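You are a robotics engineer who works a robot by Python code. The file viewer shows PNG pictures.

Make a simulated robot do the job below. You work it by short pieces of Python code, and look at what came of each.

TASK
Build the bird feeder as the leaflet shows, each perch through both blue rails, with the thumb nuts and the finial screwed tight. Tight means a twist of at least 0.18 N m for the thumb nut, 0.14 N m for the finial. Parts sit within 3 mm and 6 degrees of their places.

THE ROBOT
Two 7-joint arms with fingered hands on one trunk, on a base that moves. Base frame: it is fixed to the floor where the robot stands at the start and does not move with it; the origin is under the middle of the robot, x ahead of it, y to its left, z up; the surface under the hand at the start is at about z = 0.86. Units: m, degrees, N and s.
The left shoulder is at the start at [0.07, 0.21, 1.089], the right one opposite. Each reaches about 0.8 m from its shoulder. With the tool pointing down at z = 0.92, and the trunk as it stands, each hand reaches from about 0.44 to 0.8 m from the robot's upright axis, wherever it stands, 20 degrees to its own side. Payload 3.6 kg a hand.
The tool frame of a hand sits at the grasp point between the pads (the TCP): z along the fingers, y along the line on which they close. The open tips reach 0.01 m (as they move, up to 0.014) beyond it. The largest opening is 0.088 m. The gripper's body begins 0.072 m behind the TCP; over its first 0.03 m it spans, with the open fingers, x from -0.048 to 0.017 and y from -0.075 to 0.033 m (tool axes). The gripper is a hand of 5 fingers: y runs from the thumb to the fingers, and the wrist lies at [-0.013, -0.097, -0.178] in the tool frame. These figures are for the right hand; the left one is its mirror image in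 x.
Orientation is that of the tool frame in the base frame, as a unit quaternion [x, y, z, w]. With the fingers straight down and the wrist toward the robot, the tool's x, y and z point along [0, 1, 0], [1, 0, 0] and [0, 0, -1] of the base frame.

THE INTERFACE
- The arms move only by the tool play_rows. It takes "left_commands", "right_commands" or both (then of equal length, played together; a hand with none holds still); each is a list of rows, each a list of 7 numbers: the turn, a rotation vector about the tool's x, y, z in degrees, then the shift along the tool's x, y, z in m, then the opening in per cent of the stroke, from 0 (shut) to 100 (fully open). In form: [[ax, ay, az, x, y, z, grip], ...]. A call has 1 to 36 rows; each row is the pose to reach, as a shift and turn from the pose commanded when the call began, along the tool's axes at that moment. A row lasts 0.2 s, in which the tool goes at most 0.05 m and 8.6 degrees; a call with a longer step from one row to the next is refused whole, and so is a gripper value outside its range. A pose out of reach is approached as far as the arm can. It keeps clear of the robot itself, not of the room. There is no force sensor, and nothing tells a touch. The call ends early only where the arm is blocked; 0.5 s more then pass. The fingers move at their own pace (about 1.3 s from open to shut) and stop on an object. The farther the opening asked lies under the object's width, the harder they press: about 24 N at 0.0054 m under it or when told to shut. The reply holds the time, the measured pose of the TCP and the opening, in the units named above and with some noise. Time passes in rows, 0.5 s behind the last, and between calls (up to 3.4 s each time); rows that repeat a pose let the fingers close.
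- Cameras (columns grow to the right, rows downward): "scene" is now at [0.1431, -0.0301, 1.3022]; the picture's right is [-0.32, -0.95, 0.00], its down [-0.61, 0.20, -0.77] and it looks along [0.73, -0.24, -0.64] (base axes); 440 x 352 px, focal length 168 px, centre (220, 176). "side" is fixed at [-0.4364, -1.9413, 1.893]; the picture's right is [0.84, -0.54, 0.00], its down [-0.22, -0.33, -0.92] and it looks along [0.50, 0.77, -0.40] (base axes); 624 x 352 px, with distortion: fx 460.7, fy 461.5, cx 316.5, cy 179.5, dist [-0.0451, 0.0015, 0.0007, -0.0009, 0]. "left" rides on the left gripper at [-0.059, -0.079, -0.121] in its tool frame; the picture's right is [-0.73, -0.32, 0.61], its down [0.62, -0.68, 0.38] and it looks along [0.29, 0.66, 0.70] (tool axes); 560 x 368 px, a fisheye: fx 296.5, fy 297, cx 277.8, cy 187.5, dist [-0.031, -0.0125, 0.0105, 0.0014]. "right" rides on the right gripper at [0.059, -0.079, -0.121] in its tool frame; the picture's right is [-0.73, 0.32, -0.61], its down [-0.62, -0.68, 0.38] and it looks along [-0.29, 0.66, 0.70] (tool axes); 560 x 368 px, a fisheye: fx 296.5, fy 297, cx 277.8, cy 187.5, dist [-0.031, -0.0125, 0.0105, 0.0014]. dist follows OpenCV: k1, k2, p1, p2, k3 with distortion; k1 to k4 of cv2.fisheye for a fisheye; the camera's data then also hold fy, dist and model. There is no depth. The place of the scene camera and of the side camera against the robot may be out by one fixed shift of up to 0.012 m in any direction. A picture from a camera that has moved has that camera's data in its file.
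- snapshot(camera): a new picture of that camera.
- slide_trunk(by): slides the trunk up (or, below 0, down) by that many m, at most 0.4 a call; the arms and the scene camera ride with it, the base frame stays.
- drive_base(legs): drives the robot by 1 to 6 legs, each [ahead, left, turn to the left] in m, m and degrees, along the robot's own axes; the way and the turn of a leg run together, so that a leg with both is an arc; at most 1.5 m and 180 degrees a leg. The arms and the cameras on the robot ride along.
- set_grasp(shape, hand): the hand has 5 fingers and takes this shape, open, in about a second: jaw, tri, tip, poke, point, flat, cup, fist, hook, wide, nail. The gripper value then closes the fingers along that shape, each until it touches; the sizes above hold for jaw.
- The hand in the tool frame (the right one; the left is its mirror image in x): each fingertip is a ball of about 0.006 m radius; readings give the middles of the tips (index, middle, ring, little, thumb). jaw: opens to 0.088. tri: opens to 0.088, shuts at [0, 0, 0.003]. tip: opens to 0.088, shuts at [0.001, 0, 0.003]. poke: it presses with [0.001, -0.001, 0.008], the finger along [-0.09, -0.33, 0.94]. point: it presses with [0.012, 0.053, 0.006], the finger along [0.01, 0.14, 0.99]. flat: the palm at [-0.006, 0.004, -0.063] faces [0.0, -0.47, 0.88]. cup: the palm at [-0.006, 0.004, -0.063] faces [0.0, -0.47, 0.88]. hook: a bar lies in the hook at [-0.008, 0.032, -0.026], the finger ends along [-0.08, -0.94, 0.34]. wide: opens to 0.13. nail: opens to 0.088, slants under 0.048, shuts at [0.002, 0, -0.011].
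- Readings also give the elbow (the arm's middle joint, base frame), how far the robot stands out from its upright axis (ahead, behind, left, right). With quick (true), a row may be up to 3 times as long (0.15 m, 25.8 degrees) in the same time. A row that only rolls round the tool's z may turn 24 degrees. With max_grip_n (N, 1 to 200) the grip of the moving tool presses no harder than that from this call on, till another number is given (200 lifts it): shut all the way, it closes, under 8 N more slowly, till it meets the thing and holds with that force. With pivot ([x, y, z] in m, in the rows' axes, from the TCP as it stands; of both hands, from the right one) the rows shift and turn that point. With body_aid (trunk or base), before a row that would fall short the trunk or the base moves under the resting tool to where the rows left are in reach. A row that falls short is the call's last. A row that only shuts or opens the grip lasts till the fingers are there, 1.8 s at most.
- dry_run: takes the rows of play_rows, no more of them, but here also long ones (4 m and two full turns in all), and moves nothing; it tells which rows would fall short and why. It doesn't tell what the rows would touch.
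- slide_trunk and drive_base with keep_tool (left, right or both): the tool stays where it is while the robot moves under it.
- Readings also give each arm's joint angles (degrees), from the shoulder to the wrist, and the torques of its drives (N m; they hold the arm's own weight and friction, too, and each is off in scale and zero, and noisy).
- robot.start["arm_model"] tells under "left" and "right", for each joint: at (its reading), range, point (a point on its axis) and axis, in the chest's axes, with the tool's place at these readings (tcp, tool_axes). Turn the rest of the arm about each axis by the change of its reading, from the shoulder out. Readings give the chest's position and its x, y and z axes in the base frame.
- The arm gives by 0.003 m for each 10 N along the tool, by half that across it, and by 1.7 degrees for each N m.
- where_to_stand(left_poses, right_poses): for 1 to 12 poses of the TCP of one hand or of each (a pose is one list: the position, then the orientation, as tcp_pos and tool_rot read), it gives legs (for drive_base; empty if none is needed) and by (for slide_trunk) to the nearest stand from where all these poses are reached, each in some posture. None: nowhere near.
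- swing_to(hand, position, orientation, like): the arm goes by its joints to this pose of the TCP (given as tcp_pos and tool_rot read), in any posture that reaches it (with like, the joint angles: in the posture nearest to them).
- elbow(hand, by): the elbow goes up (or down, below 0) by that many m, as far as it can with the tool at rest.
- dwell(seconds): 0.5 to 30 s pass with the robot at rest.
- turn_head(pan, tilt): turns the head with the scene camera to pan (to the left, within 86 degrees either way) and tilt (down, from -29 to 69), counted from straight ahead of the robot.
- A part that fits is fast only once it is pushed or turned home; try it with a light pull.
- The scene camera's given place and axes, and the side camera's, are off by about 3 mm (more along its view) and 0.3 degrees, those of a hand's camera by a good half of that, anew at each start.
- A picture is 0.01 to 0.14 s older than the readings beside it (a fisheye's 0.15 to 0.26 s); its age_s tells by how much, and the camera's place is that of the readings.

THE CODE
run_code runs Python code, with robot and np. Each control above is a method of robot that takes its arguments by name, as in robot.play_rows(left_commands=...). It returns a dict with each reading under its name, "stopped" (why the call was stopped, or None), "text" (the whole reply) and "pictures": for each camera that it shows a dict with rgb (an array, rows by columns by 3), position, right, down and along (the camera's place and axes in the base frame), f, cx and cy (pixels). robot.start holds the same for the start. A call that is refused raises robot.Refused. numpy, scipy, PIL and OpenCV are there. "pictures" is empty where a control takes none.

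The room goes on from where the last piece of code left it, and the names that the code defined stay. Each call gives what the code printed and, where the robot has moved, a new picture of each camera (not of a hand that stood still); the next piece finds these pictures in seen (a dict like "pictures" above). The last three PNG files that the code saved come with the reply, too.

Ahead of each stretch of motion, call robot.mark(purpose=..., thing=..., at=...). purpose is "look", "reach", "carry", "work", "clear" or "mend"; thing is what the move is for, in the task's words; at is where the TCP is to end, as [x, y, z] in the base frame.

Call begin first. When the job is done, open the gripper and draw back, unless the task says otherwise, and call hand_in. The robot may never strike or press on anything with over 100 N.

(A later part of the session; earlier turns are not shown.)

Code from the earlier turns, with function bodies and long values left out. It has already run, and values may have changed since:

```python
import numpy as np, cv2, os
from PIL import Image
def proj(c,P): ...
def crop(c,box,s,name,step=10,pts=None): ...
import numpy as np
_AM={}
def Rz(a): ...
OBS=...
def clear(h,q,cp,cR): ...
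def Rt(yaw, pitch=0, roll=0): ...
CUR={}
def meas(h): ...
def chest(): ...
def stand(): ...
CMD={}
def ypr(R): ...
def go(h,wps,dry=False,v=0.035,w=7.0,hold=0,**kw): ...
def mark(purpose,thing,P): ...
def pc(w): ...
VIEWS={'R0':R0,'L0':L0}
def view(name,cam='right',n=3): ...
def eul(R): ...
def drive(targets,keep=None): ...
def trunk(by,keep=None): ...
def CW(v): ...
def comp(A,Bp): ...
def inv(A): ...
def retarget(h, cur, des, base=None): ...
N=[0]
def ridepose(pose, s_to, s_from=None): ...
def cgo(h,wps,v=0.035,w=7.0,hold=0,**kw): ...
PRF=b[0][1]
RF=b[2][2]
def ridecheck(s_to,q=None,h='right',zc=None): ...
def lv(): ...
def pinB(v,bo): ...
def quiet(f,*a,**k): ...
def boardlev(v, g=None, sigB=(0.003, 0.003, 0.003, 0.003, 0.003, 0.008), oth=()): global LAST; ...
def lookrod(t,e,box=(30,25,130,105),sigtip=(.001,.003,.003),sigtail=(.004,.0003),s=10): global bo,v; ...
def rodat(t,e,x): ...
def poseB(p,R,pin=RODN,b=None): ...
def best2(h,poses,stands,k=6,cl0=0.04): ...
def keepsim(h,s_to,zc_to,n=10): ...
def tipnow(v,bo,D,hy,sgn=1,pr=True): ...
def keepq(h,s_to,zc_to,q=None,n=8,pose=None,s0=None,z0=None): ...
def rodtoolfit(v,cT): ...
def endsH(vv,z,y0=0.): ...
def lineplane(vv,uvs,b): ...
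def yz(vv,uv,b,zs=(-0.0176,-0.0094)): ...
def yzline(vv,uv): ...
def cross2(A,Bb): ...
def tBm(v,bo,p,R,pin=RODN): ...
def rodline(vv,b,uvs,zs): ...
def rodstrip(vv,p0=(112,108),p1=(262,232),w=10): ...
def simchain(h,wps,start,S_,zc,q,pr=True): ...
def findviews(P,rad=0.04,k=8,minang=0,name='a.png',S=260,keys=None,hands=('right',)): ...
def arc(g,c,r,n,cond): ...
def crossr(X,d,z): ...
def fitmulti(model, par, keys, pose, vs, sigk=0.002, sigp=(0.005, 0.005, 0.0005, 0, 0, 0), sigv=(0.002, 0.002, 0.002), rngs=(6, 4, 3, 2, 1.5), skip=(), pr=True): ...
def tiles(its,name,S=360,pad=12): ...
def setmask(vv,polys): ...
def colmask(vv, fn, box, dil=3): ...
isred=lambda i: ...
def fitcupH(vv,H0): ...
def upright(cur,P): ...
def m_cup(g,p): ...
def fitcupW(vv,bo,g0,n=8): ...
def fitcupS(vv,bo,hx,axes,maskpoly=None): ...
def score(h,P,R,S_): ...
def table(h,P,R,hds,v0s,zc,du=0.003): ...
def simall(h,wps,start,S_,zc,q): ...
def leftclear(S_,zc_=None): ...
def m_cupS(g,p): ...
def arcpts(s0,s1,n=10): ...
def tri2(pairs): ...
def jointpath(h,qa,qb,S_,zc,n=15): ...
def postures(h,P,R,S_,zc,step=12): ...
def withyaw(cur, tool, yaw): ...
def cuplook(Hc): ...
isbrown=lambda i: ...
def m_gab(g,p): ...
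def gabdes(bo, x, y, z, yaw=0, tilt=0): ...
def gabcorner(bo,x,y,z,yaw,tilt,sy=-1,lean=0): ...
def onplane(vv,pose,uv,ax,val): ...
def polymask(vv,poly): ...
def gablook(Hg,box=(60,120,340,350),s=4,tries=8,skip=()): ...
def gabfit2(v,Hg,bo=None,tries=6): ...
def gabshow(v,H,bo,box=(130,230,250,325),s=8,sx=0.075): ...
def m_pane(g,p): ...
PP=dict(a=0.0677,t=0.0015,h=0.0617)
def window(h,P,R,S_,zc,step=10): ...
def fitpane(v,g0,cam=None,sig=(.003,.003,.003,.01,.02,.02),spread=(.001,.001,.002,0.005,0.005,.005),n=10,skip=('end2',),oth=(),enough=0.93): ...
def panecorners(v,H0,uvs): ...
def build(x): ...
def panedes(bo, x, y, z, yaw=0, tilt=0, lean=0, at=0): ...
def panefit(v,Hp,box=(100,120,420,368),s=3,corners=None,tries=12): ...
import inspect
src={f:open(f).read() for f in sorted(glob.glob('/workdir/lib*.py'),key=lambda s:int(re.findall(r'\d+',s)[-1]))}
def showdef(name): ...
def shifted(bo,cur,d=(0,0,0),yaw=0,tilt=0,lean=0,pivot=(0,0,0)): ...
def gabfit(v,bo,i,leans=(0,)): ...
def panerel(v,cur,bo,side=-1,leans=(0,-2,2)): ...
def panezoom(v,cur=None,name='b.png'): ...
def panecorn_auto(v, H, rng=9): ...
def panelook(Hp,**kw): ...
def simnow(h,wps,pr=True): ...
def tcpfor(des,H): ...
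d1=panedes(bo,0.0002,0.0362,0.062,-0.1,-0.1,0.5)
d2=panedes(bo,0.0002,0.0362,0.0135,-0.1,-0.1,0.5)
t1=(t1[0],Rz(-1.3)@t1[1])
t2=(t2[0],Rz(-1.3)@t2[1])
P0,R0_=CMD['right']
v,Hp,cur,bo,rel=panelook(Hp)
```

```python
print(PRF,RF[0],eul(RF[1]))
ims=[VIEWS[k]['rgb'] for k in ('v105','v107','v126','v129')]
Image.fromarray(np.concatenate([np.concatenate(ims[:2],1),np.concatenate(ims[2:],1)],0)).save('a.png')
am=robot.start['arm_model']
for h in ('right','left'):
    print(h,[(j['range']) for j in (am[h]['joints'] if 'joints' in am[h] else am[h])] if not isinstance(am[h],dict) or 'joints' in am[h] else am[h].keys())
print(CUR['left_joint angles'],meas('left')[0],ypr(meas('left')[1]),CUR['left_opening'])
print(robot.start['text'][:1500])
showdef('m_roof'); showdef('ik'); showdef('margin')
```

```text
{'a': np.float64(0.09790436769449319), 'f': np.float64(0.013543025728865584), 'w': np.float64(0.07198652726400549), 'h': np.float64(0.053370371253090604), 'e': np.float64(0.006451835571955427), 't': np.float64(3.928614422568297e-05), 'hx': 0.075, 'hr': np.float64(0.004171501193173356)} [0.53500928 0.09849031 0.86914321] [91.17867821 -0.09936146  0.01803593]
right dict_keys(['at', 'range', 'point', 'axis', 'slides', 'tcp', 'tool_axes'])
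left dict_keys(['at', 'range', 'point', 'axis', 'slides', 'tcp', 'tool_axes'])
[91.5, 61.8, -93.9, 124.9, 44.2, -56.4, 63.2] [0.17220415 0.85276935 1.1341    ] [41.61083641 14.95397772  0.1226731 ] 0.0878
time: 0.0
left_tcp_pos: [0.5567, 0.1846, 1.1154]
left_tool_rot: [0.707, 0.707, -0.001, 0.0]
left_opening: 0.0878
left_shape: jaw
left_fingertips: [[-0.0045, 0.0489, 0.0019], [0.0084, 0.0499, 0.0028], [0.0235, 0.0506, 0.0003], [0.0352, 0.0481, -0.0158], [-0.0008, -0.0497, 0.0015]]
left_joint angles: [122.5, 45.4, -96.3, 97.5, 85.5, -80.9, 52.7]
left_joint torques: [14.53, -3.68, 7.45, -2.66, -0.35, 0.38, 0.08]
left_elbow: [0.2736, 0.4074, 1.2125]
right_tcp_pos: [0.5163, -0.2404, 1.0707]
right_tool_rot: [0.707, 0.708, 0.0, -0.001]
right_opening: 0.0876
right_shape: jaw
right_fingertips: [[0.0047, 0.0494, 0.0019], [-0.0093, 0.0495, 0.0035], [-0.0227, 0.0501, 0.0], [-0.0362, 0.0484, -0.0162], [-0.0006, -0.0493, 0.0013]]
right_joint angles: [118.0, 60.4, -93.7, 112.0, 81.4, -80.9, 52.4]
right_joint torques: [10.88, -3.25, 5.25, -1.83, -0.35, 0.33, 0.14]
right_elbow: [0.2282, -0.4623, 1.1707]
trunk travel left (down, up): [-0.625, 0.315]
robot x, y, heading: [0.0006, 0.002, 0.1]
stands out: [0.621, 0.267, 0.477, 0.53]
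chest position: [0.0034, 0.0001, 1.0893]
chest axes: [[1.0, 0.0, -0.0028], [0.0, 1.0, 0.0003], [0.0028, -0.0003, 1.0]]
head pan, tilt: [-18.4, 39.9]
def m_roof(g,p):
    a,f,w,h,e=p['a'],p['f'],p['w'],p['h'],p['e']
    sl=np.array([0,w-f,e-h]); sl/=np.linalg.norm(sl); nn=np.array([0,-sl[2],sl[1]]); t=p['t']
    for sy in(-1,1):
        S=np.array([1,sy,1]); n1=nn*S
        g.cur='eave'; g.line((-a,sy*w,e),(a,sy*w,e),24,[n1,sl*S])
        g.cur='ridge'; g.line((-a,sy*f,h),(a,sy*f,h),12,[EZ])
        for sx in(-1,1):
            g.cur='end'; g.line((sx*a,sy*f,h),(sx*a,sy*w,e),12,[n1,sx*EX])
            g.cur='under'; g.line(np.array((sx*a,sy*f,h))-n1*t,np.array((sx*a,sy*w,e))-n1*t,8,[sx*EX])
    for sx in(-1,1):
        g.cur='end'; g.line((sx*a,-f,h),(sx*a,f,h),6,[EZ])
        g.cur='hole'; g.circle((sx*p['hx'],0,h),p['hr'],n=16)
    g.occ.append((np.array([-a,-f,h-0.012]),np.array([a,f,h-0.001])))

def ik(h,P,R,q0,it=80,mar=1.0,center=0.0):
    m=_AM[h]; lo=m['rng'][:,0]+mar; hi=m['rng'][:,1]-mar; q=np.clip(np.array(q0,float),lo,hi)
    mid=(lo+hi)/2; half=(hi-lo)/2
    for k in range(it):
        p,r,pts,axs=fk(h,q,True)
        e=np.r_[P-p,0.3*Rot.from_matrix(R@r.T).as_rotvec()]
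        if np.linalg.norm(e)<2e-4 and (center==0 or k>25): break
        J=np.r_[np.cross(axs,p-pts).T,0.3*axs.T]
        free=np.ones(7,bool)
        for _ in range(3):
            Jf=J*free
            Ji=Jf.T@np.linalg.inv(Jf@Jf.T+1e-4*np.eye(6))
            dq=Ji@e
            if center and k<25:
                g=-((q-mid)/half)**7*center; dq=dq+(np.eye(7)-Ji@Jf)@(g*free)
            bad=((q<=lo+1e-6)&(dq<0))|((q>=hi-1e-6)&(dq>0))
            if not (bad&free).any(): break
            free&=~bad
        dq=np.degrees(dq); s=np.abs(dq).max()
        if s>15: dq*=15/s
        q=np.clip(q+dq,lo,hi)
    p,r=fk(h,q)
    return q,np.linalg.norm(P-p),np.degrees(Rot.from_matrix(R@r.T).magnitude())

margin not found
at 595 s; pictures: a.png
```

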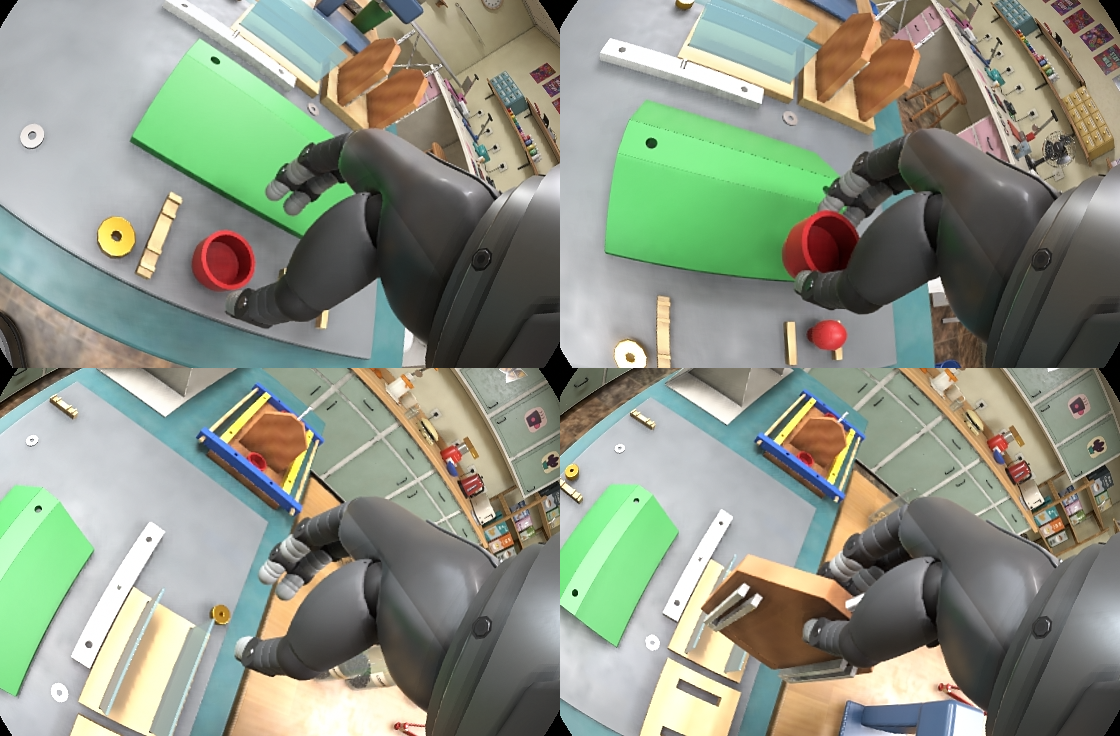

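```python
print(_AM['right']['rng'].T,_AM['left']['rng'].T)
print(CUR['trunk travel left (down, up)'] if 'trunk travel left (down, up)' in CUR else [k for k in CUR])
for n in ('chest','chestat','stand','Rt','drive','trunk','shape'): showdef(n)
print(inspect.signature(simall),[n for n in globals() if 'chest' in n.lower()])
import dis
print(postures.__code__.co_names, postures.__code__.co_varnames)
```

```text
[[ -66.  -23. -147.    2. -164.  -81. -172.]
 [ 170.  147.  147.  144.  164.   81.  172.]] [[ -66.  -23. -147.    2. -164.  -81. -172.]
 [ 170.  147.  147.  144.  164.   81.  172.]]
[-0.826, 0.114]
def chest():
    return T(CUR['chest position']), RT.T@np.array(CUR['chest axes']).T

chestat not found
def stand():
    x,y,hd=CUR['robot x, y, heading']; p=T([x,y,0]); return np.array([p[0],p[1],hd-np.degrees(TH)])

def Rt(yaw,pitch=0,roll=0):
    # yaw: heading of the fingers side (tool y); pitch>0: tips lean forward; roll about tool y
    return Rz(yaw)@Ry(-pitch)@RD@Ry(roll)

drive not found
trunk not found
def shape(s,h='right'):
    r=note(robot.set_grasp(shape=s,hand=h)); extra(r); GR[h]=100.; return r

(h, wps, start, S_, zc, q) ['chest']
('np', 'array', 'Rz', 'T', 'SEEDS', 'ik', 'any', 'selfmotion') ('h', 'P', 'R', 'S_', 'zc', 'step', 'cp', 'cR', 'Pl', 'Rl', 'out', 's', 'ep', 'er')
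at 595 s; pictures: none, as the robot has not moved
```

```python
def chestat(S,zc): return np.array([S[0],S[1],zc]),Rz(S[2])
print(chest()[0],stand())
def marg(h,q): r=_AM[h]['rng']; return np.minimum(q-r[:,0],r[:,1]-q).min()
def Rend(h,psi,al):
    # hand at a roof end: psi = turn of the hand toward 'ahead', al = tool z below the horizontal
    return Rt(-90-psi,-(90-al),0) if h=='right' else Rt(90+psi,-(90-al),0)
for h in ('right','left'):
    R_=Rend(h,25,15); print(h,R_.round(2).T.tolist(),'wrist',(R_@[-0.013*(1 if h=='right' else -1),-0.097,-0.178]).round(3))
def evalp(h,P,R,S,zc,pr=False):
    cp,cR=chestat(S,zc); out=[]
    for q in postures(h,P,R,S,zc):
        cl=clear(h,q,cp,cR); k=min(cl,key=cl.get); out.append((q,marg(h,q),cl[k],k))
    return out
OBS.pop('panes',None); OBS['feeder']=([0.66,0.52,0.8],[0.80,0.70,0.95])
ZR=0.8757+0.1175
for psi in (0,20,35,50):
  for al in (15,):
    for zc in (1.25,1.33,1.40):
        row=[]
        for h,vv in (('right',0.61-0.09),('left',0.61+0.09)):
            for dz in (0,0.045):
                o=evalp(h,np.array([0.729,vv,ZR+dz]),Rend(h,psi,al),(0.075,0.61,0),zc)
                o=[x for x in o if x[1]>5]
                if o:
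                    b=max(o,key=lambda x:min(x[2],0.06)*300+min(x[1],15)); row.append('%s m%2d c%.3f'%(b[0].round(0).astype(int).tolist(),b[1],b[2]))
                else: row.append('none')
        print(psi,al,zc,' | '.join(row))
```

```text
[0.02557321 0.3143746  1.2916    ] [ 0.02714386  0.31455647 56.6       ]
right [[0.91, -0.42, 0.0], [-0.11, -0.23, -0.97], [0.41, 0.88, -0.26]] wrist [-0.074 -0.128  0.14 ]
left [[-0.91, -0.42, 0.0], [-0.11, 0.23, -0.97], [0.41, -0.88, -0.26]] wrist [-0.074  0.128  0.14 ]
0 15 1.25 [85, 19, -114, 36, 149, -67, 90] m14 c0.097 | [91, 21, -114, 42, 148, -67, 95] m13 c0.120 | [85, 19, -114, 36, 149, -67, 90] m14 c0.019 | [91, 21, -114, 42, 148, -67, 95] m13 c0.051
0 15 1.33 none | [80, 15, -113, 27, 150, -68, 86] m13 c0.114 | none | [80, 15, -113, 27, 150, -68, 86] m13 c0.067
0 15 1.4 none | none | none | none
20 15 1.25 [65, 30, -66, 64, 94, -62, 132] m18 c0.095 | [70, 32, -67, 67, 95, -65, 136] m15 c0.107 | [93, 29, -121, 64, 143, -40, 117] m20 c0.031 | [98, 30, -121, 67, 143, -43, 121] m21 c0.061
20 15 1.33 [52, 21, -48, 53, 79, -64, 122] m16 c0.079 | [59, 27, -58, 60, 87, -64, 128] m17 c0.102 | [81, 24, -119, 53, 147, -38, 108] m16 c0.042 | [81, 30, -106, 60, 128, -43, 121] m35 c0.063
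20 15 1.4 [48, 9, -27, 34, 63, -64, 104] m16 c0.061 | [49, 16, -39, 48, 72, -66, 116] m15 c0.087 | [68, 17, -108, 34, 144, -43, 98] m19 c0.042 | [66, 25, -88, 48, 116, -47, 115] m33 c0.063
35 15 1.25 [55, 30, -52, 76, 71, -63, 156] m15 c0.071 | [98, 34, -117, 79, 117, -33, 156] m16 c0.101 | [99, 29, -129, 76, 132, -24, 145] m18 c0.033 | [105, 31, -129, 79, 132, -27, 148] m17 c0.063
35 15 1.33 [48, 25, -51, 67, 69, -56, 147] m24 c0.065 | [48, 25, -43, 73, 64, -65, 151] m16 c0.073 | [89, 25, -131, 67, 145, -19, 129] m15 c0.044 | [88, 32, -116, 73, 117, -27, 150] m21 c0.064
35 15 1.4 [47, 21, -56, 53, 75, -47, 137] m34 c0.063 | [40, 17, -33, 63, 57, -62, 139] m18 c0.065 | [75, 22, -122, 53, 144, -21, 121] m19 c0.043 | [71, 29, -100, 63, 105, -31, 146] m26 c0.061
50 15 1.25 none | none | none | none
50 15 1.33 [33, 11, -22, 76, 35, -68, 157] m12 c0.016 | [38, 17, -29, 81, 41, -71, 166] m 6 c0.032 | [33, 11, -22, 76, 35, -68, 157] m12 c-0.047 | [38, 17, -29, 81, 41, -71, 166] m 6 c-0.025
50 15 1.4 [33, 12, -29, 64, 40, -54, 155] m17 c0.020 | [33, 13, -26, 72, 38, -62, 158] m14 c0.033 | [33, 12, -29, 64, 40, -54, 155] m17 c-0.031 | [33, 13, -26, 72, 38, -63, 158] m14 c-0.004
at 595 s; pictures: none, as the robot has not moved
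```

```python
def Rend(h,psi,al): return Rt(-90,-(90-al),-psi*SG[0]) if h=='right' else Rt(90,-(90-al),psi*SG[0])
SG=[1]
if Rend('right',20,15)[0,2]<0: SG[0]=-1
for h in ('right','left'):
    R_=Rend(h,22,15); print(h,R_.round(2).T.tolist(),'wrist',(R_@[-0.013*(1 if h=='right' else -1),-0.097,-0.178]).round(3),'cam',(R_@[0.059*(1 if h=='right' else -1),-0.079,-0.121]).round(3))
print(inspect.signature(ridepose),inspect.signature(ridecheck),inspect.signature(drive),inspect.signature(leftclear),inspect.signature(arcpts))
S0=stand(); S1=np.array([0.06,0.098,0]); S2=np.array([0.06,0.61,0]); zc=1.2916
P0,R0_=CMD['right']; upR=(P0+[0.002,0,0.118],R0_)
qr,_,_,_=simall('right',[(upR[0],upR[1],0)],CMD['right'],S0,zc,np.array(CUR['right_joint angles']))[:4] if False else (None,)*4
o=simall('right',[(upR[0],upR[1],0)],CMD['right'],S0,zc,np.array(CUR['right_joint angles'])); print(o)
```

```text
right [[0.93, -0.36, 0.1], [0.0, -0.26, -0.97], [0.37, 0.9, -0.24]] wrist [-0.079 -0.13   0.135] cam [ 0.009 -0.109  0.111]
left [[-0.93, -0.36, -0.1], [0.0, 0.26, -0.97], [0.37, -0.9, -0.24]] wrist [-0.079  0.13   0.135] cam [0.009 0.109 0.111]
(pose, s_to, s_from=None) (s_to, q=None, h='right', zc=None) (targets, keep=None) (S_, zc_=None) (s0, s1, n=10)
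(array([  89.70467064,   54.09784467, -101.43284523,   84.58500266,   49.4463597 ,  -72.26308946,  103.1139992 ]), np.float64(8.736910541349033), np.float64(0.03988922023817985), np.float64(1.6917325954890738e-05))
at 595 s; pictures: none, as the robot has not moved
```

```python
qr=o[0]; ql=np.array(CUR['left_joint angles'])
PSI,AL=22,15
def handsat(roof,inset=0.0065,dz=0.0,psi=PSI,al=AL,tk=0.0055):
    # roof pose: origin under the eaves, x along the ridge (+v)
    out={}
    for h,sx in (('right',-1),('left',1)):
        Rr=roof[1]@Rz(-90)
        out[h]=(roof[0]+roof[1]@[sx*(PRF['a']-inset),0,PRF['h']-tk/2+dz],Rr@Rend(h,psi,al))
    return out
roof0=(RF[0].copy(),Rz(91.2)); roof2=(np.array([0.7288,0.6102,0.8757+0.1147+0.0055-PRF['h']]),Rz(89.3))
G0=handsat(roof0); Gpre=handsat(roof0,inset=-0.035,dz=0.004); Gpre2=handsat(roof0,inset=-0.06,dz=0.06)
def rideq(h,q,s0,s1,zc):
    return min((min(clear(h,q,*chestat(s,zc)).items(),key=lambda x:x[1])[::-1] for s in arcpts(s0,s1,12)))
Sm=np.array([0.012,0.15,25])
for h,q in (('right',qr),('left',ql)): print(h,'ride',rideq(h,q,S0,Sm,zc),rideq(h,q,Sm,S1,zc))
stR=ridepose(upR,S1,S0); stL=ridepose(CMD['left'],S1,S0); print(stR[0],ypr(stR[1]),stL[0],ypr(stL[1]))
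Q={}
roofup=(roof0[0]+[0,0,0.06],roof0[1]); roofc=(np.array([0.70,0.098,1.10-0.05]),Rz(89.3))
for h,st,q in (('right',stR,qr),('left',stL,ql)):
    print(h)
    wps=[(G[h][0],G[h][1],0) for G in (Gpre2,Gpre,G0,handsat(roofup),handsat(roofc))]
    simchain(h,wps,st,S1,zc,q); o=simall(h,wps,st,S1,zc,q); Q[h]=o[0]
    print('  ride',rideq(h,o[0],S1,S2,zc))
    st2=ridepose(handsat(roofc)[h],S2,S1)
    wps=[(G[h][0],G[h][1],0) for G in (handsat((roof2[0]+[0,0,0.045],roof2[1])),handsat(roof2),handsat(roof2,inset=-0.03))]
    simchain(h,wps,st2,S2,zc,o[0])
```

```text
right ride (np.float64(0.09702724502778315), 'leaf') (np.float64(0.2500691719446447), 'grinder')
left ride (np.float64(0.0891392323849129), 'leaf') (np.float64(0.048440012542027136), 'leaf')
[-0.06057988  1.13216041  1.05995976] [54.72482773  2.48103492 10.37967963] [-0.54080277  0.82589214  1.1319    ] [98.21083641 14.95397772  0.1226731 ]
right
     [ 0.538 -0.059  0.98 ] [-89. -75.  22.] [ 24.  56. -41. 111.  75. -55. 142.] [1, 0.083, 'leaf', 0.9368]
     [ 0.538 -0.034  0.924] [-89. -75.  22.] [ 21.  50. -45. 105.  69. -50. 140.] [29, 0.101, 'table', 0.0]
     [0.537 0.007 0.92 ] [-89. -75.  22.] [ 23.  44. -47. 105.  62. -52. 146.] [26, 0.097, 'table', 0.0]
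     [0.537 0.007 0.98 ] [-89. -75.  22.] [ 26.  47. -45. 113.  63. -59. 152.] [20, 0.127, 'table', 0.0]
     [0.699 0.007 1.101] [-91. -75.  22.] [ 56.  30. -43.  80.  74. -74. 142.] [7, 0.177, 'table', 0.0]
  ride (np.float64(0.07449095324135799), 'leaf')
     [0.728 0.519 1.038] [-91. -75.  22.] [  82.    5. -124.    3.  163.  -80.   95.] [1, 0.078, 'leaf', 0.5462]
     [0.728 0.519 0.993] [-91. -75.  22.] [  78.    6. -123.    3.  163.  -80.   92.] [1, 0.066, 'leaf', 0.0874]
     [0.727 0.482 0.993] [-91. -75.  22.] [  77.    9. -122.    3.  163.  -80.   89.] [1, 0.082, 'leaf', 0.0779]
left
     [0.532 0.256 0.98 ] [ 91. -75. -22.] [ 169.  146. -146.    3.  -75.   80.  171.] [1, 0.165, 'leaf', 0.5941]
     [0.532 0.231 0.924] [ 91. -75. -22.] [ 169.  146. -146.    3.  -77.   80.  171.] [1, 0.181, 'leaf', 0.5858]
     [0.533 0.19  0.92 ] [ 91. -75. -22.] [ 169.  146. -146.    3.  -79.   80.  171.] [1, 0.181, 'leaf', 0.6017]
     [0.533 0.19  0.98 ] [ 91. -75. -22.] [ 169.  146. -146.    3.  -78.   80.  171.] [1, 0.181, 'leaf', 0.6303]
     [0.701 0.189 1.101] [ 89. -75. -22.] [ 169.  146. -146.    3.  -69.   80.  171.] [1, 0.18, 'leaf', 0.8187]
  ride (np.float64(0.24349535850384726), 'leaf')
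     [0.73  0.702 1.038] [ 89. -75. -22.] [-65. 146.  35.  89. 159. -20. 110.] [1, 0.018, 'leaf', 0.9059]
     [0.73  0.702 0.993] [ 89. -75. -22.] [-65. 146.  31.  92. 163. -16. 106.] [1, 0.051, 'leaf', 0.1183]
     [0.73  0.738 0.993] [ 89. -75. -22.] [-65. 146.  30.  90. 163. -18. 105.] [1, 0.057, 'leaf', 0.1088]
at 595 s; pictures: none, as the robot has not moved
```

```python
def carried(pose,s0,s1,dz=0):
    A=(np.array([s0[0],s0[1],0.]),Rz(s0[2])); Bb=(np.array([s1[0],s1[1],dz]),Rz(s1[2])); return comp(comp(Bb,inv(A)),pose)
stR=carried(upR,S0,S1); stL=carried(CMD['left'],S0,S1); print(stR[0],ypr(stR[1]),stL[0],ypr(stL[1]))
for h,st,q in (('right',stR,qr),('left',stL,ql)):
    print(h)
    wps=[(G[h][0],G[h][1],0) for G in (Gpre2,Gpre,G0,handsat(roofup),handsat(roofc))]
    simchain(h,wps,st,S1,zc,q); o=simall(h,wps,st,S1,zc,q); Q[h]=o[0]
    print('  ride',rideq(h,o[0],S1,S2,zc))
    st2=carried(handsat(roofc)[h],S1,S2)
    wps=[(G[h][0],G[h][1],0) for G in (handsat((roof2[0]+[0,0,0.045],roof2[1])),handsat(roof2),handsat(roof2,inset=-0.03))]
    simchain(h,wps,st2,S2,zc,o[0])
```

```text
[ 0.68334171 -0.29009851  1.05995976] [-58.47517227   2.48103492  10.37967963] [0.59101964 0.27194323 1.1319    ] [-14.98916359  14.95397772   0.1226731 ]
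right
     [ 0.538 -0.059  0.98 ] [-89. -75.  22.] [ 63.  65. -91. 111.  86. -33. 147.] [8, 0.157, 'table', 0.0]
     [ 0.538 -0.034  0.924] [-89. -75.  22.] [ 58.  58. -93. 105.  78. -27. 151.] [21, 0.101, 'table', 0.0]
     [0.537 0.007 0.92 ] [-89. -75.  22.] [ 57.  52. -93. 105.  67. -29. 163.] [9, 0.097, 'table', 0.0]
     [0.537 0.007 0.98 ] [-89. -75.  22.] [ 62.  56. -90. 113.  70. -36. 166.] [6, 0.127, 'table', 0.0]
     [0.699 0.007 1.101] [-91. -75.  22.] [ 78.  40. -82.  80.  98. -53. 144.] [10, 0.177, 'table', 0.0]
  ride (np.float64(0.10849177555619467), 'leaf')
     [0.728 0.519 1.038] [-91. -75.  22.] [ 73.  33. -82.  66. 101. -49. 133.] [30, 0.104, 'leaf', 0.0001]
     [0.728 0.519 0.993] [-91. -75.  22.] [ 68.  30. -82.  60. 102. -46. 128.] [33, 0.088, 'leaf', 0.0]
     [0.727 0.482 0.993] [-91. -75.  22.] [ 68.  34. -80.  60. 104. -48. 122.] [33, 0.114, 'leaf', 0.0]
left
     [0.532 0.256 0.98 ] [ 91. -75. -22.] [ 59.  66. -87. 114.  79. -33. 153.] [19, 0.036, 'leaf', 0.0]
     [0.532 0.231 0.924] [ 91. -75. -22.] [ 54.  59. -90. 107.  71. -28. 158.] [14, 0.035, 'leaf', 0.0]
     [0.533 0.19  0.92 ] [ 91. -75. -22.] [ 53.  53. -89. 107.  61. -31. 169.] [3, 0.046, 'leaf', 0.0]
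     [0.533 0.19  0.98 ] [ 91. -75. -22.] [ 58.  57. -86. 115.  64. -38. 171.] [1, 0.06, 'leaf', 0.0]
     [0.701 0.189 1.101] [ 89. -75. -22.] [ 76.  39. -78.  78.  97. -56. 141.] [6, 0.053, 'leaf', 0.0]
  ride (np.float64(0.059656129417879754), 'leaf')
     [0.73  0.702 1.038] [ 89. -75. -22.] [ 71.  32. -78.  63. 100. -52. 130.] [27, 0.019, 'leaf', 0.0001]
     [0.73  0.702 0.993] [ 89. -75. -22.] [ 67.  29. -78.  58. 100. -49. 125.] [30, -0.011, 'leaf', 0.0]
     [0.73  0.738 0.993] [ 89. -75. -22.] [ 66.  32. -76.  57. 103. -51. 119.] [30, -0.008, 'leaf', 0.0]
at 595 s; pictures: none, as the robot has not moved
```

```python
def withq1(h,pose,S,zc,q,q1):
    ps=[p for p in postures(h,pose[0],pose[1],S,zc,4) if p[2]<0]
    return min(ps,key=lambda p:abs(p[0]-q1)+0.05*np.abs(p-q).max())
for u0 in (-0.07,):
  S1=np.array([u0,0.098,0]); Sm=np.array([-0.02,0.16,28])
  for h,q in (('right',qr),('left',ql)): print(h,'ride',rideq(h,q,S0,Sm,zc),rideq(h,q,Sm,S1,zc), rideq(h,q,S0,S1,zc))
  stR=carried(upR,S0,S1); stL=carried(CMD['left'],S0,S1)
  roofc=(np.array([u0+0.645,0.098,1.10-0.05]),Rz(89.3))
  for h,st,q,q1 in (('right',stR,qr,None),('left',stL,ql,None),('left',stL,ql,105),('left',stL,ql,115)):
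    if q1: q=withq1(h,st,S1,zc,q,q1)
    print(h,q.round(0))
    wps=[(G[h][0],G[h][1],0) for G in (Gpre2,G0,handsat(roofc))]
    simchain(h,wps,st,S1,zc,q); o=simall(h,wps,st,S1,zc,q); Q[h]=o[0]
    print('  ride',rideq(h,o[0],S1,S2,zc))
    st2=carried(handsat(roofc)[h],S1,S2)
    wps=[(G[h][0],G[h][1],0) for G in (handsat((roof2[0]+[0,0,0.045],roof2[1])),handsat(roof2,inset=-0.02))]
    simchain(h,wps,st2,S2,zc,o[0])
```

```text
right ride (np.float64(0.09405595800865241), 'leaf') (np.float64(0.271512252720622), 'table') (np.float64(0.10097566659958657), 'leaf')
left ride (np.float64(0.13242042309483476), 'leaf') (np.float64(0.08418887166549278), 'leaf') (np.float64(0.07108842958899361), 'leaf')
right [  90.   54. -101.   85.   49.  -72.  103.]
     [ 0.538 -0.059  0.98 ] [-89. -75.  22.] [ 63.  46. -80.  77. 102. -45. 125.] [9, 0.157, 'table', 0.0]
     [0.537 0.007 0.92 ] [-89. -75.  22.] [ 59.  36. -84.  71.  97. -38. 129.] [39, 0.097, 'table', 0.0]
     [0.574 0.007 1.101] [-91. -75.  22.] [ 78.  39. -81.  78.  98. -54. 143.] [27, 0.133, 'table', 0.0]
  ride (np.float64(0.11330896847417028), 'leaf')
     [0.728 0.519 1.038] [-91. -75.  22.] [ 72.  33. -81.  66. 100. -50. 133.] [29, 0.103, 'leaf', 0.0]
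     [0.727 0.492 0.993] [-91. -75.  22.] [ 67.  33. -79.  60. 103. -48. 124.] [32, 0.104, 'leaf', 0.0]
left [ 92.  62. -94. 125.  44. -56.  63.]
     [0.532 0.256 0.98 ] [ 91. -75. -22.] [ 62.  48. -80.  81.  99. -43. 131.] [23, 0.042, 'leaf', 0.0]
     [0.533 0.19  0.92 ] [ 91. -75. -22.] [ 59.  37. -84.  74.  93. -36. 135.] [37, 0.055, 'leaf', 0.0]
     [0.576 0.189 1.101] [ 89. -75. -22.] [ 77.  38. -79.  77.  99. -55. 140.] [26, 0.084, 'leaf', 0.0]
  ride (np.float64(0.036964426796258276), 'leaf')
     [0.73  0.702 1.038] [ 89. -75. -22.] [ 72.  32. -79.  63. 100. -52. 130.] [28, 0.02, 'leaf', 0.0]
     [0.73  0.728 0.993] [ 89. -75. -22.] [ 67.  31. -78.  57. 103. -50. 121.] [30, -0.009, 'leaf', 0.0]
left [ 104.   60. -109.  124.   44.  -51.   69.]
     [0.532 0.256 0.98 ] [ 91. -75. -22.] [ 71.  48. -94.  81. 107. -37. 129.] [23, 0.042, 'leaf', 0.0]
     [0.533 0.19  0.92 ] [ 91. -75. -22.] [ 67.  37. -98.  74. 102. -29. 134.] [38, 0.056, 'leaf', 0.0]
     [0.576 0.189 1.101] [ 89. -75. -22.] [ 85.  38. -93.  77. 108. -49. 138.] [32, 0.085, 'leaf', 0.0]
  ride (np.float64(0.0369641798731237), 'leaf')
     [0.73  0.702 1.038] [ 89. -75. -22.] [ 78.  32. -92.  63. 111. -46. 128.] [34, 0.032, 'leaf', 0.0]
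     [0.73  0.728 0.993] [ 89. -75. -22.] [ 72.  32. -90.  57. 114. -46. 119.] [35, 0.001, 'leaf', 0.0]
left [ 116.   57. -123.  124.   43.  -46.   75.]
     [0.532 0.256 0.98 ] [ 91. -75. -22.] [  78.   47. -105.   81.  115.  -32.  126.] [23, 0.042, 'leaf', 0.0]
     [0.533 0.19  0.92 ] [ 91. -75. -22.] [  73.   36. -108.   74.  112.  -24.  130.] [39, 0.056, 'leaf', 0.0]
     [0.576 0.189 1.101] [ 89. -75. -22.] [  92.   38. -104.   77.  117.  -44.  135.] [37, 0.086, 'leaf', 0.0]
  ride (np.float64(0.03696357314994149), 'leaf')
     [0.73  0.702 1.038] [ 89. -75. -22.] [  83.   32. -101.   63.  120.  -42.  125.] [38, 0.042, 'leaf', 0.0001]
     [0.73  0.728 0.993] [ 89. -75. -22.] [ 77.  32. -99.  57. 122. -42. 116.] [39, 0.009, 'leaf', 0.0]
at 595 s; pictures: none, as the robot has not moved
```

```python
for psi,al,zc_,v0 in ((22,15,1.29,0.61),(22,15,1.33,0.61),(22,20,1.33,0.61),(22,20,1.36,0.61),(12,20,1.31,0.61),(22,20,1.33,0.66),(22,20,1.33,0.56),(30,20,1.36,0.66)):
    S=(0.068,v0,0); G=handsat(roof2,inset=-0.015,psi=psi,al=al)
    o=[x for x in evalp('left',*G['left'],S,zc_) if x[0][2]<-85 and x[1]>3]
    o2=[x for x in evalp('right',*handsat(roof2,psi=psi,al=al)['right'],S,zc_) if -95<x[0][2]<-70]
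    print(psi,al,zc_,v0,' '.join('q3 %d q5 %d m%d c%.3f;'%(x[0][2],x[0][4],x[1],x[2]) for x in o),'q4',o[0][0][3].round() if o else None,'| right q4',o2[0][0][3].round() if o2 else None, round(o2[0][2],3) if o2 else None)
```

```text
22 15 1.29 0.61 q3 -90 q5 112 m36 c0.003; q3 -98 q5 119 m39 c0.010; q3 -105 q5 126 m37 c0.016; q3 -112 q5 134 m29 c0.022; q3 -119 q5 143 m20 c0.028; q3 -125 q5 151 m12 c0.033; q3 -131 q5 160 m3 c0.037; q4 61.0 | right q4 64.0 0.089
22 15 1.33 0.61 q3 -89 q5 113 m38 c0.009; q3 -97 q5 121 m41 c0.015; q3 -104 q5 129 m34 c0.021; q3 -111 q5 137 m26 c0.027; q3 -118 q5 146 m17 c0.032; q3 -124 q5 154 m9 c0.037; q4 55.0 | right q4 58.0 0.086
22 20 1.33 0.61 q3 -91 q5 106 m37 c0.018; q3 -99 q5 113 m40 c0.025; q3 -106 q5 121 m40 c0.031; q3 -113 q5 129 m33 c0.037; q3 -120 q5 137 m26 c0.043; q3 -126 q5 146 m17 c0.048; q3 -132 q5 155 m8 c0.052; q4 57.0 | right q4 60.0 0.082
22 20 1.36 0.61 q3 -90 q5 107 m38 c0.023; q3 -97 q5 115 m41 c0.029; q3 -105 q5 123 m40 c0.035; q3 -112 q5 131 m32 c0.041; q3 -119 q5 140 m23 c0.046; q3 -125 q5 149 m14 c0.051; q3 -131 q5 158 m5 c0.054; q4 52.0 | right q4 54.0 0.079
12 20 1.31 0.61 q3 -90 q5 115 m24 c0.020; q3 -98 q5 123 m27 c0.027; q3 -106 q5 131 m29 c0.034; q3 -113 q5 139 m24 c0.041; q3 -121 q5 147 m16 c0.047; q3 -128 q5 156 m7 c0.051; q4 46.0 | right q4 50.0 0.09
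22 20 1.33 0.66 q3 -91 q5 101 m38 c0.019; q3 -99 q5 108 m42 c0.026; q3 -106 q5 116 m40 c0.033; q3 -113 q5 124 m33 c0.039; q3 -120 q5 132 m26 c0.044; q3 -126 q5 141 m20 c0.049; q3 -131 q5 150 m13 c0.054; q3 -136 q5 159 m4 c0.056; q4 57.0 | right q4 59.0 0.072
22 20 1.33 0.56 q3 -91 q5 112 m35 c0.017; q3 -99 q5 119 m38 c0.024; q3 -106 q5 127 m36 c0.030; q3 -114 q5 135 m28 c0.036; q3 -121 q5 143 m20 c0.041; q3 -127 q5 152 m11 c0.046; q3 -133 q5 160 m3 c0.050; q4 55.0 | right q4 59.0 0.088
30 20 1.36 0.66 q3 -92 q5 88 m27 c0.016; q3 -100 q5 95 m27 c0.024; q3 -108 q5 102 m28 c0.031; q3 -115 q5 110 m30 c0.035; q3 -121 q5 119 m25 c0.040; q3 -127 q5 127 m19 c0.043; q3 -131 q5 137 m15 c0.046; q3 -135 q5 146 m11 c0.048; q3 -139 q5 155 m7 c0.050; q4 60.0 | right q4 62.0 0.06
at 595 s; pictures: none, as the robot has not moved
```

```python
PSI,AL=20,20
def handsat(roof,inset=0.0065,dz=0.0,psi=None,al=None,tk=0.0055,lat=0.0):
    out={}; psi=PSI if psi is None else psi; al=AL if al is None else al
    for h,sx in (('right',-1),('left',1)):
        out[h]=(roof[0]+roof[1]@[sx*(PRF['a']-inset),lat,PRF['h']-tk/2+dz],roof[1]@Rz(-90)@Rend(h,psi,al))
    return out
zc=1.3416; S1=np.array([-0.07,0.098,0]); S2=np.array([0.066,0.62,0]); S15=np.array([0.05,0.27,0])
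upR=(P0+[0.001,0,0.068],R0_); qr=simall('right',[(upR[0],upR[1],0)],CMD['right'],S0,1.2916,np.array(CUR['right_joint angles']))[0]
stR=carried(upR,S0,S1,0.05); stL=carried(CMD['left'],S0,S1,0.05)
G0=handsat(roof0); Gpre=handsat(roof0,inset=-0.035,dz=0.004); Gpre2=handsat(roof0,inset=-0.06,dz=0.06)
for h,q in (('right',qr),('left',ql)): print(h,'ride',rideq(h,q,S0,S1,zc))
roofc=(np.array([0.729-0.136,0.088,1.11-0.05]),Rz(89.3))
for h,st,q,q1 in (('right',stR,qr,None),('left',stL,ql,None),('left',stL,ql,85),('left',stL,ql,92)):
    print(h,q1)
    wps=[(G[h][0],G[h][1],0) for G in (Gpre2,Gpre)]
    simchain(h,wps,st,S1,zc,q); q=simall(h,wps,st,S1,zc,q)[0]
    if q1: q=withq1(h,Gpre[h],S1,zc,q,q1); print('   ->',q.round(0))
    wps=[(G[h][0],G[h][1],0) for G in (G0,handsat(roofc))]
    simchain(h,wps,Gpre[h],S1,zc,q); o=simall(h,wps,Gpre[h],S1,zc,q)
    print('  ride',rideq(h,o[0],S1,S2,zc),rideq(h,o[0],S1,S15,zc),rideq(h,o[0],S15,S2,zc))
    st2=carried(handsat(roofc)[h],S1,S2)
    wps=[(G[h][0],G[h][1],0) for G in (handsat((roof2[0]+[0,0,0.045],roof2[1])),handsat(roof2,inset=-0.02))]
    simchain(h,wps,st2,S2,zc,o[0])
```

```text
right ride (np.float64(0.10109086267023296), 'leaf')
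left ride (np.float64(0.11249923602360214), 'leaf')
right None
     [ 0.538 -0.059  0.98 ] [-89. -70.  20.] [ 60.  41. -81.  70.  98. -45. 122.] [14, 0.166, 'table', 0.0]
     [ 0.538 -0.034  0.924] [-89. -70.  20.] [ 56.  34. -81.  61.  99. -41. 117.] [38, 0.11, 'table', 0.0]
     [0.537 0.007 0.92 ] [-89. -70.  20.] [ 56.  30. -84.  61.  95. -38. 123.] [41, 0.106, 'table', 0.0]
     [ 0.592 -0.003  1.111] [-91. -70.  20.] [ 76.  34. -81.  68.  97. -56. 135.] [25, 0.144, 'table', 0.0]
  ride (np.float64(0.1415936229409233), 'leaf') (np.float64(0.2621234619513716), 'grinder') (np.float64(0.14207593769631333), 'leaf')
     [0.728 0.519 1.038] [-91. -70.  20.] [ 69.  31. -82.  61.  97. -50. 129.] [28, 0.105, 'leaf', 0.0]
     [0.727 0.492 0.993] [-91. -70.  20.] [ 64.  30. -80.  54. 100. -48. 119.] [32, 0.1, 'leaf', 0.0]
left None
     [0.532 0.256 0.98 ] [ 91. -70. -20.] [ 59.  43. -81.  74.  94. -44. 128.] [23, 0.051, 'leaf', 0.0]
     [0.532 0.231 0.924] [ 91. -70. -20.] [ 55.  36. -81.  65.  94. -39. 123.] [40, 0.057, 'leaf', 0.0]
     [0.533 0.19  0.92 ] [ 91. -70. -20.] [ 56.  31. -84.  64.  90. -37. 130.] [42, 0.08, 'leaf', 0.0]
     [0.594 0.179 1.111] [ 89. -70. -20.] [ 75.  31. -79.  66.  95. -57. 135.] [24, 0.097, 'leaf', 0.0]
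  ride (np.float64(0.066099908689271), 'leaf') (np.float64(0.08794981358198592), 'leaf') (np.float64(0.09130023823662203), 'leaf')
     [0.73  0.702 1.038] [ 89. -70. -20.] [ 68.  28. -80.  59.  95. -52. 128.] [27, 0.043, 'leaf', 0.0]
     [0.73  0.728 0.993] [ 89. -70. -20.] [ 64.  27. -78.  52.  98. -50. 118.] [30, 0.012, 'leaf', 0.0]
left 85
     [0.532 0.256 0.98 ] [ 91. -70. -20.] [ 59.  43. -81.  74.  94. -44. 128.] [23, 0.051, 'leaf', 0.0]
     [0.532 0.231 0.924] [ 91. -70. -20.] [ 55.  36. -81.  65.  94. -39. 123.] [40, 0.057, 'leaf', 0.0]
   -> [  81.   29. -134.   65.  160.  -19.   93.]
     [0.533 0.19  0.92 ] [ 91. -70. -20.] [  81.   23. -136.   64.  161.  -16.   97.] [3, 0.085, 'leaf', 0.0]
     [0.594 0.179 1.111] [ 89. -70. -20.] [ 105.   20. -141.   66.  163.  -33.  108.] [1, 0.106, 'leaf', 0.0]
  ride (np.float64(0.06608714199411113), 'leaf') (np.float64(0.12310556906411357), 'leaf') (np.float64(0.130618056605396), 'leaf')
     [0.73  0.702 1.038] [ 89. -70. -20.] [  94.   19. -139.   59.  163.  -30.  103.] [1, 0.091, 'leaf', 0.0]
     [0.73  0.728 0.993] [ 89. -70. -20.] [  86.   20. -135.   52.  163.  -32.   96.] [1, 0.056, 'leaf', 0.0]
left 92
     [0.532 0.256 0.98 ] [ 91. -70. -20.] [ 59.  43. -81.  74.  94. -44. 128.] [23, 0.051, 'leaf', 0.0]
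     [0.532 0.231 0.924] [ 91. -70. -20.] [ 55.  36. -81.  65.  94. -39. 123.] [40, 0.057, 'leaf', 0.0]
   -> [  81.   29. -134.   65.  160.  -19.   93.]
     [0.533 0.19  0.92 ] [ 91. -70. -20.] [  81.   23. -136.   64.  161.  -16.   97.] [3, 0.085, 'leaf', 0.0]
     [0.594 0.179 1.111] [ 89. -70. -20.] [ 105.   20. -141.   66.  163.  -33.  108.] [1, 0.106, 'leaf', 0.0]
  ride (np.float64(0.06608714199411113), 'leaf') (np.float64(0.12310556906411357), 'leaf') (np.float64(0.130618056605396), 'leaf')
     [0.73  0.702 1.038] [ 89. -70. -20.] [  94.   19. -139.   59.  163.  -30.  103.] [1, 0.091, 'leaf', 0.0]
     [0.73  0.728 0.993] [ 89. -70. -20.] [  86.   20. -135.   52.  163.  -32.   96.] [1, 0.056, 'leaf', 0.0]
at 595 s; pictures: none, as the robot has not moved
```

```python
g=pc(0.022); P0,R0_=CMD['right']
mark('clear','second pane',P0+[0,0,0.118])
r=go('right',[(P0+[0,0,0.0045],R0_,g,0.0015),(P0+[0.001,0,0.072],R0_,g,0.02)],hold=0)
r=trunk(0.05)
N[0]+=1; v=lv(); view(v,'right',4); VP=v
print(meas('right')[0],meas('left')[0],CUR['chest position'])
```

```text
right P [0.6936 0.6203 1.0134] ypr [-1.93  2.51 10.42] err mm [ 0.4 -1.  -0.6] open 0.0236 
   q [85.3, 53.5, -103.0, 83.6, 45.8, -68.3, 107.4] tq [13.81, 0.71, 4.97, -0.66, -0.44, 0.09, 0.05] elbow [0.541 0.301 1.271] clear {'leaf': 0.054}
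   stand [ 0.027  0.315 56.6  ] chest z 1.2914 t 598.5
right P [0.6933 0.6204 1.0634] ypr [-1.94  2.62 10.38] err mm [0. 0. 0.] open 0.0236 
   q [87.2, 53.2, -105.7, 83.7, 46.9, -67.6, 108.2] tq [14.11, 0.63, 5.56, -0.35, -0.42, -0.05, 0.11] elbow [0.544 0.302 1.322] clear {'leaf': 0.087}
   stand [ 0.027  0.315 56.6  ] chest z 1.3387 t 599.7
[0.69329101 0.6203853  1.0634    ] [0.1741708  0.85250046 1.1836    ] [0.228, 0.2187, 1.3387]
at 600 s; pictures: scene, right, left, side
```

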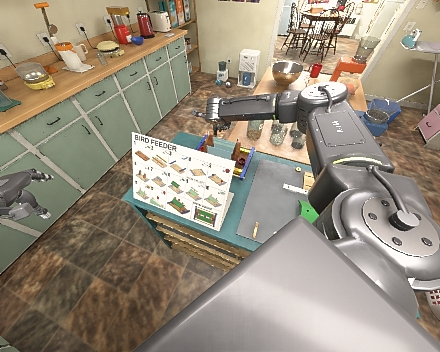

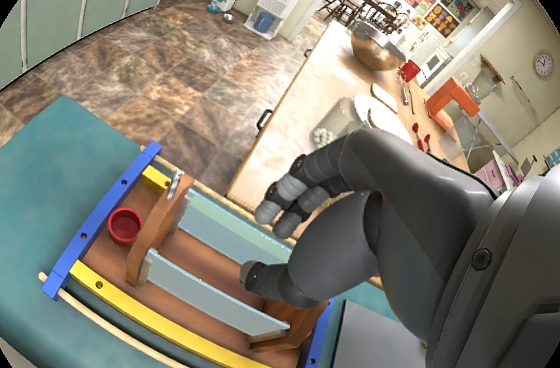

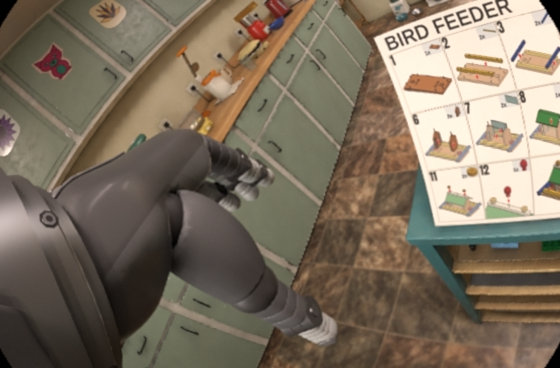

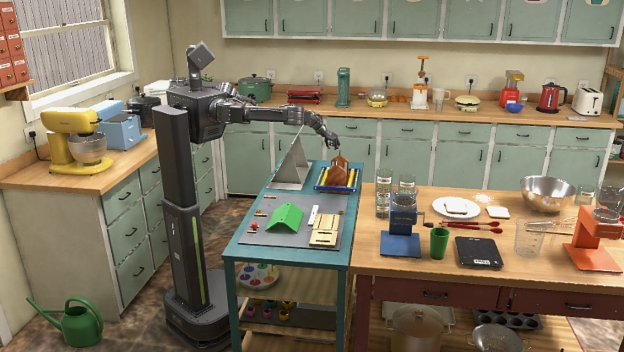

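```python
ims=[]; info=[]
BOS={}
for k in ('v150','v151','v156','v161','v169','v170',VP):
    BOS[k]=boardlev(k)
for k in BOS:
    for sx in (1,-1):
        uv=np.ravel(proj(CW(k),BOS[k][0]+BOS[k][1]@[sx*0.075,0,0.148]))
        if 12<uv[0]<548 and 12<uv[1]<360:
            x,y=int(uv[0]),int(uv[1]); pad=np.pad(VIEWS[k]['rgb'],((20,20),(20,20),(0,0)))
            im=cv2.resize(pad[y+20-16:y+20+16,x+20-16:x+20+16],None,fx=8,fy=8,interpolation=cv2.INTER_CUBIC).copy()
            cv2.circle(im,(int((uv[0]-x+16.5)*8),int((uv[1]-y+16.5)*8)),3,(255,0,0),-1)
            for t in np.linspace(0,6.28,12):
                u2=np.ravel(proj(CW(k),BOS[k][0]+BOS[k][1]@[sx*0.075+0.003*np.cos(t),0.003*np.sin(t),0.148])); cv2.circle(im,(int((u2[0]-x+16.5)*8),int((u2[1]-y+16.5)*8)),1,(255,0,0),-1)
            cv2.putText(im,'%s %d'%(k,sx),(3,14),0,0.5,(255,255,0),1); ims.append(im); info.append((k,sx,x,y))
while len(ims)%4: ims.append(np.zeros_like(ims[0]))
Image.fromarray(np.concatenate([np.concatenate(ims[i:i+4],1) for i in range(0,len(ims),4)],0)).save('a.png'); print(info)
```

```text
Traceback (most recent call last):
  File "code365", line 4, in <module>
    BOS[k]=boardlev(k)
           ~~~~~~~~^^^
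  File "code100", line 11, in multiboard
    b_,it=fitboard(v,mv(g,rs.randn(6)*spread*(k>0)),BUILT,oth,rngs=(7,4,2,1.5))
          ~~~~~~~~^^^^^^^^^^^^^^^^^^^^^^^^^^^^^^^^^^^^^^^^^^^^^^^^^^^^^^^^^^^^^
  File "code62", line 10, in fitboard
    x,sd=solve(build,np.zeros(6+6*nb),list(sigB)+list(play)*nb,rngs,True,skip); bo=mv(bo0,x)
         ~~~~~^^^^^^^^^^^^^^^^^^^^^^^^^^^^^^^^^^^^^^^^^^^^^^^^^^^^^^^^^^^^^^^^
TypeError: 'dict' object is not callable
at 600 s; pictures: none, as the robot has not moved
```

```python
import gc
cands=[o for o in gc.get_objects() if isinstance(o,type) and o.__name__=='G']
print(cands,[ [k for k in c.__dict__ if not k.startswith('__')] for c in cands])
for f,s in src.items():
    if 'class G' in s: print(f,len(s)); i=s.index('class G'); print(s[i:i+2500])
```

```text
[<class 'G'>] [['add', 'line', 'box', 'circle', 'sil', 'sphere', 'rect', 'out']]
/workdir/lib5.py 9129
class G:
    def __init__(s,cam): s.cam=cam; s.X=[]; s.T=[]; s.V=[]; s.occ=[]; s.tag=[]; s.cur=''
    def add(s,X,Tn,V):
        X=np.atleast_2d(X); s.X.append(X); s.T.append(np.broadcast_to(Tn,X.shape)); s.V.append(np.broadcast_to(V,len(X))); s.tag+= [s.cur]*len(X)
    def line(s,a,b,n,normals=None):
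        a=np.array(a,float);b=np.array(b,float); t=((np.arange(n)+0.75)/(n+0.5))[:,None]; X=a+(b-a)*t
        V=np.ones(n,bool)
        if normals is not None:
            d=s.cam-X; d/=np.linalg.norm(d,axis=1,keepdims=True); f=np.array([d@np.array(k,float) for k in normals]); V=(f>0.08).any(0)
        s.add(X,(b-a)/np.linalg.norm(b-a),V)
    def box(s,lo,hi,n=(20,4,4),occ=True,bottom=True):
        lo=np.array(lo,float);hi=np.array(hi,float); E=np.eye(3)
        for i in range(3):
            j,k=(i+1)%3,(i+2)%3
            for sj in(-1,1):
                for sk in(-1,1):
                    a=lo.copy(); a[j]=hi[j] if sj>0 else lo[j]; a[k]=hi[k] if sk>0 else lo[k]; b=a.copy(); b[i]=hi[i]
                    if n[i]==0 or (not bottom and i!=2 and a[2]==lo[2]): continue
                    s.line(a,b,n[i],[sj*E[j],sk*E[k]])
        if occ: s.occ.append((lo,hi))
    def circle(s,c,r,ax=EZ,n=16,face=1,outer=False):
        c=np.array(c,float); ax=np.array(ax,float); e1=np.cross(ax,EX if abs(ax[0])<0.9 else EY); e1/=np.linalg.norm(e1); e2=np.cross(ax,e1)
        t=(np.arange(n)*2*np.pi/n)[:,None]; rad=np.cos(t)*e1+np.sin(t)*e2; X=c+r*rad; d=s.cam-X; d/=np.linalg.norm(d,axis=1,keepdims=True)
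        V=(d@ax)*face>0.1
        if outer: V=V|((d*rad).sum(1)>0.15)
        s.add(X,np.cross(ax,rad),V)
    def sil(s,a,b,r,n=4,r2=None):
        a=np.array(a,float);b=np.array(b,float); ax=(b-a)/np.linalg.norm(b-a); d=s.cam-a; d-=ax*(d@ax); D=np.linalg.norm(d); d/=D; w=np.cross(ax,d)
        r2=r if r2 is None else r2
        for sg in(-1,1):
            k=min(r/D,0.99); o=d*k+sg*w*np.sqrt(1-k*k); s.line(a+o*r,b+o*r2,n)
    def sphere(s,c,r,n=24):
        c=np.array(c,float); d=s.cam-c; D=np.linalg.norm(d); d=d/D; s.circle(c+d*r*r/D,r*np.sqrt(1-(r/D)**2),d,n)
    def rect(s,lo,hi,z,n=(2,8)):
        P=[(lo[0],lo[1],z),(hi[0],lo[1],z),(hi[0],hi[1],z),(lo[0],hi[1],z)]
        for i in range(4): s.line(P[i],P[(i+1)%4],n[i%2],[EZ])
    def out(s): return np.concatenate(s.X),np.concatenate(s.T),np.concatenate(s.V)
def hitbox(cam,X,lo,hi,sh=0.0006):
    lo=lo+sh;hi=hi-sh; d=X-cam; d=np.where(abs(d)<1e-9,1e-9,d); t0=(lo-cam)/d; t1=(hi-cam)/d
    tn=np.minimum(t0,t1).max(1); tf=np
at 600 s; pictures: none, as the robot has not moved
```

```python
G=cands[0]
# which global names do my functions use that I may have overwritten?
import types
used=set()
for n,f in list(globals().items()):
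    if isinstance(f,types.FunctionType):
        def names(c):
            s=set(i.argval for i in dis.get_instructions(c) if i.opname=='LOAD_GLOBAL')
            for k in c.co_consts:
                if isinstance(k,types.CodeType): s|=names(k)
            return s
        used|=names(f.__code__)
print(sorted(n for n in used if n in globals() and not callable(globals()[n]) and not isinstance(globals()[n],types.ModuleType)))
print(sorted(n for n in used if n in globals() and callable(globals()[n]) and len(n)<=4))
ims=[]; info=[]
BOS={}
for k in ('v150','v151','v156','v161','v169','v170',VP):
    BOS[k]=boardlev(k)
for k in BOS:
    for sx in (1,-1):
        uv=np.ravel(proj(CW(k),BOS[k][0]+BOS[k][1]@[sx*0.075,0,0.148]))
        if 12<uv[0]<548 and 12<uv[1]<360:
            x,y=int(uv[0]),int(uv[1]); pad=np.pad(VIEWS[k]['rgb'],((20,20),(20,20),(0,0)))
            im=cv2.resize(pad[y+20-16:y+20+16,x+20-16:x+20+16],None,fx=8,fy=8,interpolation=cv2.INTER_CUBIC).copy()
            cv2.circle(im,(int((uv[0]-x+16.5)*8),int((uv[1]-y+16.5)*8)),3,(255,0,0),-1)
            for t in np.linspace(0,6.28,12):
                u2=np.ravel(proj(CW(k),BOS[k][0]+BOS[k][1]@[sx*0.075+0.003*np.cos(t),0.003*np.sin(t),0.148])); cv2.circle(im,(int((u2[0]-x+16.5)*8),int((u2[1]-y+16.5)*8)),1,(255,0,0),-1)
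            cv2.putText(im,'%s %d'%(k,sx),(3,14),0,0.5,(255,255,0),1); ims.append(im); info.append((k,sx,x,y))
while len(ims)%4: ims.append(np.zeros_like(ims[0]))
Image.fromarray(np.concatenate([np.concatenate(ims[i:i+4],1) for i in range(0,len(ims),4)],0)).save('a.png'); print(info)
```

```text
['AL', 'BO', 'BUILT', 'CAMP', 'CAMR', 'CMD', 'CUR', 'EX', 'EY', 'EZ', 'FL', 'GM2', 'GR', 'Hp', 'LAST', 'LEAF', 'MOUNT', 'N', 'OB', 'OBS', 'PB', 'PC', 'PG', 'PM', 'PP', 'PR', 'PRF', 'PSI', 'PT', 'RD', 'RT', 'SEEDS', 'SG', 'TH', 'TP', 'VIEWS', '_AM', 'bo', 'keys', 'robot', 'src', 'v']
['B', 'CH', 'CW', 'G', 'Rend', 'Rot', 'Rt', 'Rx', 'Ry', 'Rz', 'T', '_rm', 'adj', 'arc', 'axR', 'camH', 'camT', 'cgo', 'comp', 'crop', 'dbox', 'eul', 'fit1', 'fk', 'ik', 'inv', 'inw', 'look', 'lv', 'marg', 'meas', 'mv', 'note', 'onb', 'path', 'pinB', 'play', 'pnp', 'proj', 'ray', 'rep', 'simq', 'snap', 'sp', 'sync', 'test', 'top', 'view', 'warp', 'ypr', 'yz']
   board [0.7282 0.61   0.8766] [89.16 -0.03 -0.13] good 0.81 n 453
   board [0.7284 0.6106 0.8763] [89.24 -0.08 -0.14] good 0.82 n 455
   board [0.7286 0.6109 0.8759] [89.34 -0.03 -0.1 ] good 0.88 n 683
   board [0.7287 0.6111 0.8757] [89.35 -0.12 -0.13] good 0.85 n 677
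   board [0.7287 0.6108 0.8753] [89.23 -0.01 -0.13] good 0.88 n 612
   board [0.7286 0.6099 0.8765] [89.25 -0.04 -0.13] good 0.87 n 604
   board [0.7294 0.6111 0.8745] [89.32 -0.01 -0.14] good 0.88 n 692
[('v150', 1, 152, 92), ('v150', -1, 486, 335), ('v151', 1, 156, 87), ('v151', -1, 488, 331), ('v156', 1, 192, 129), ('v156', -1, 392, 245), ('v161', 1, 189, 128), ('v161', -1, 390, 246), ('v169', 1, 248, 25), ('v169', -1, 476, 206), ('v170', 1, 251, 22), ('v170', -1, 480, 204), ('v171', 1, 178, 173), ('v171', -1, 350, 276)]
at 600 s; pictures: a.png
```

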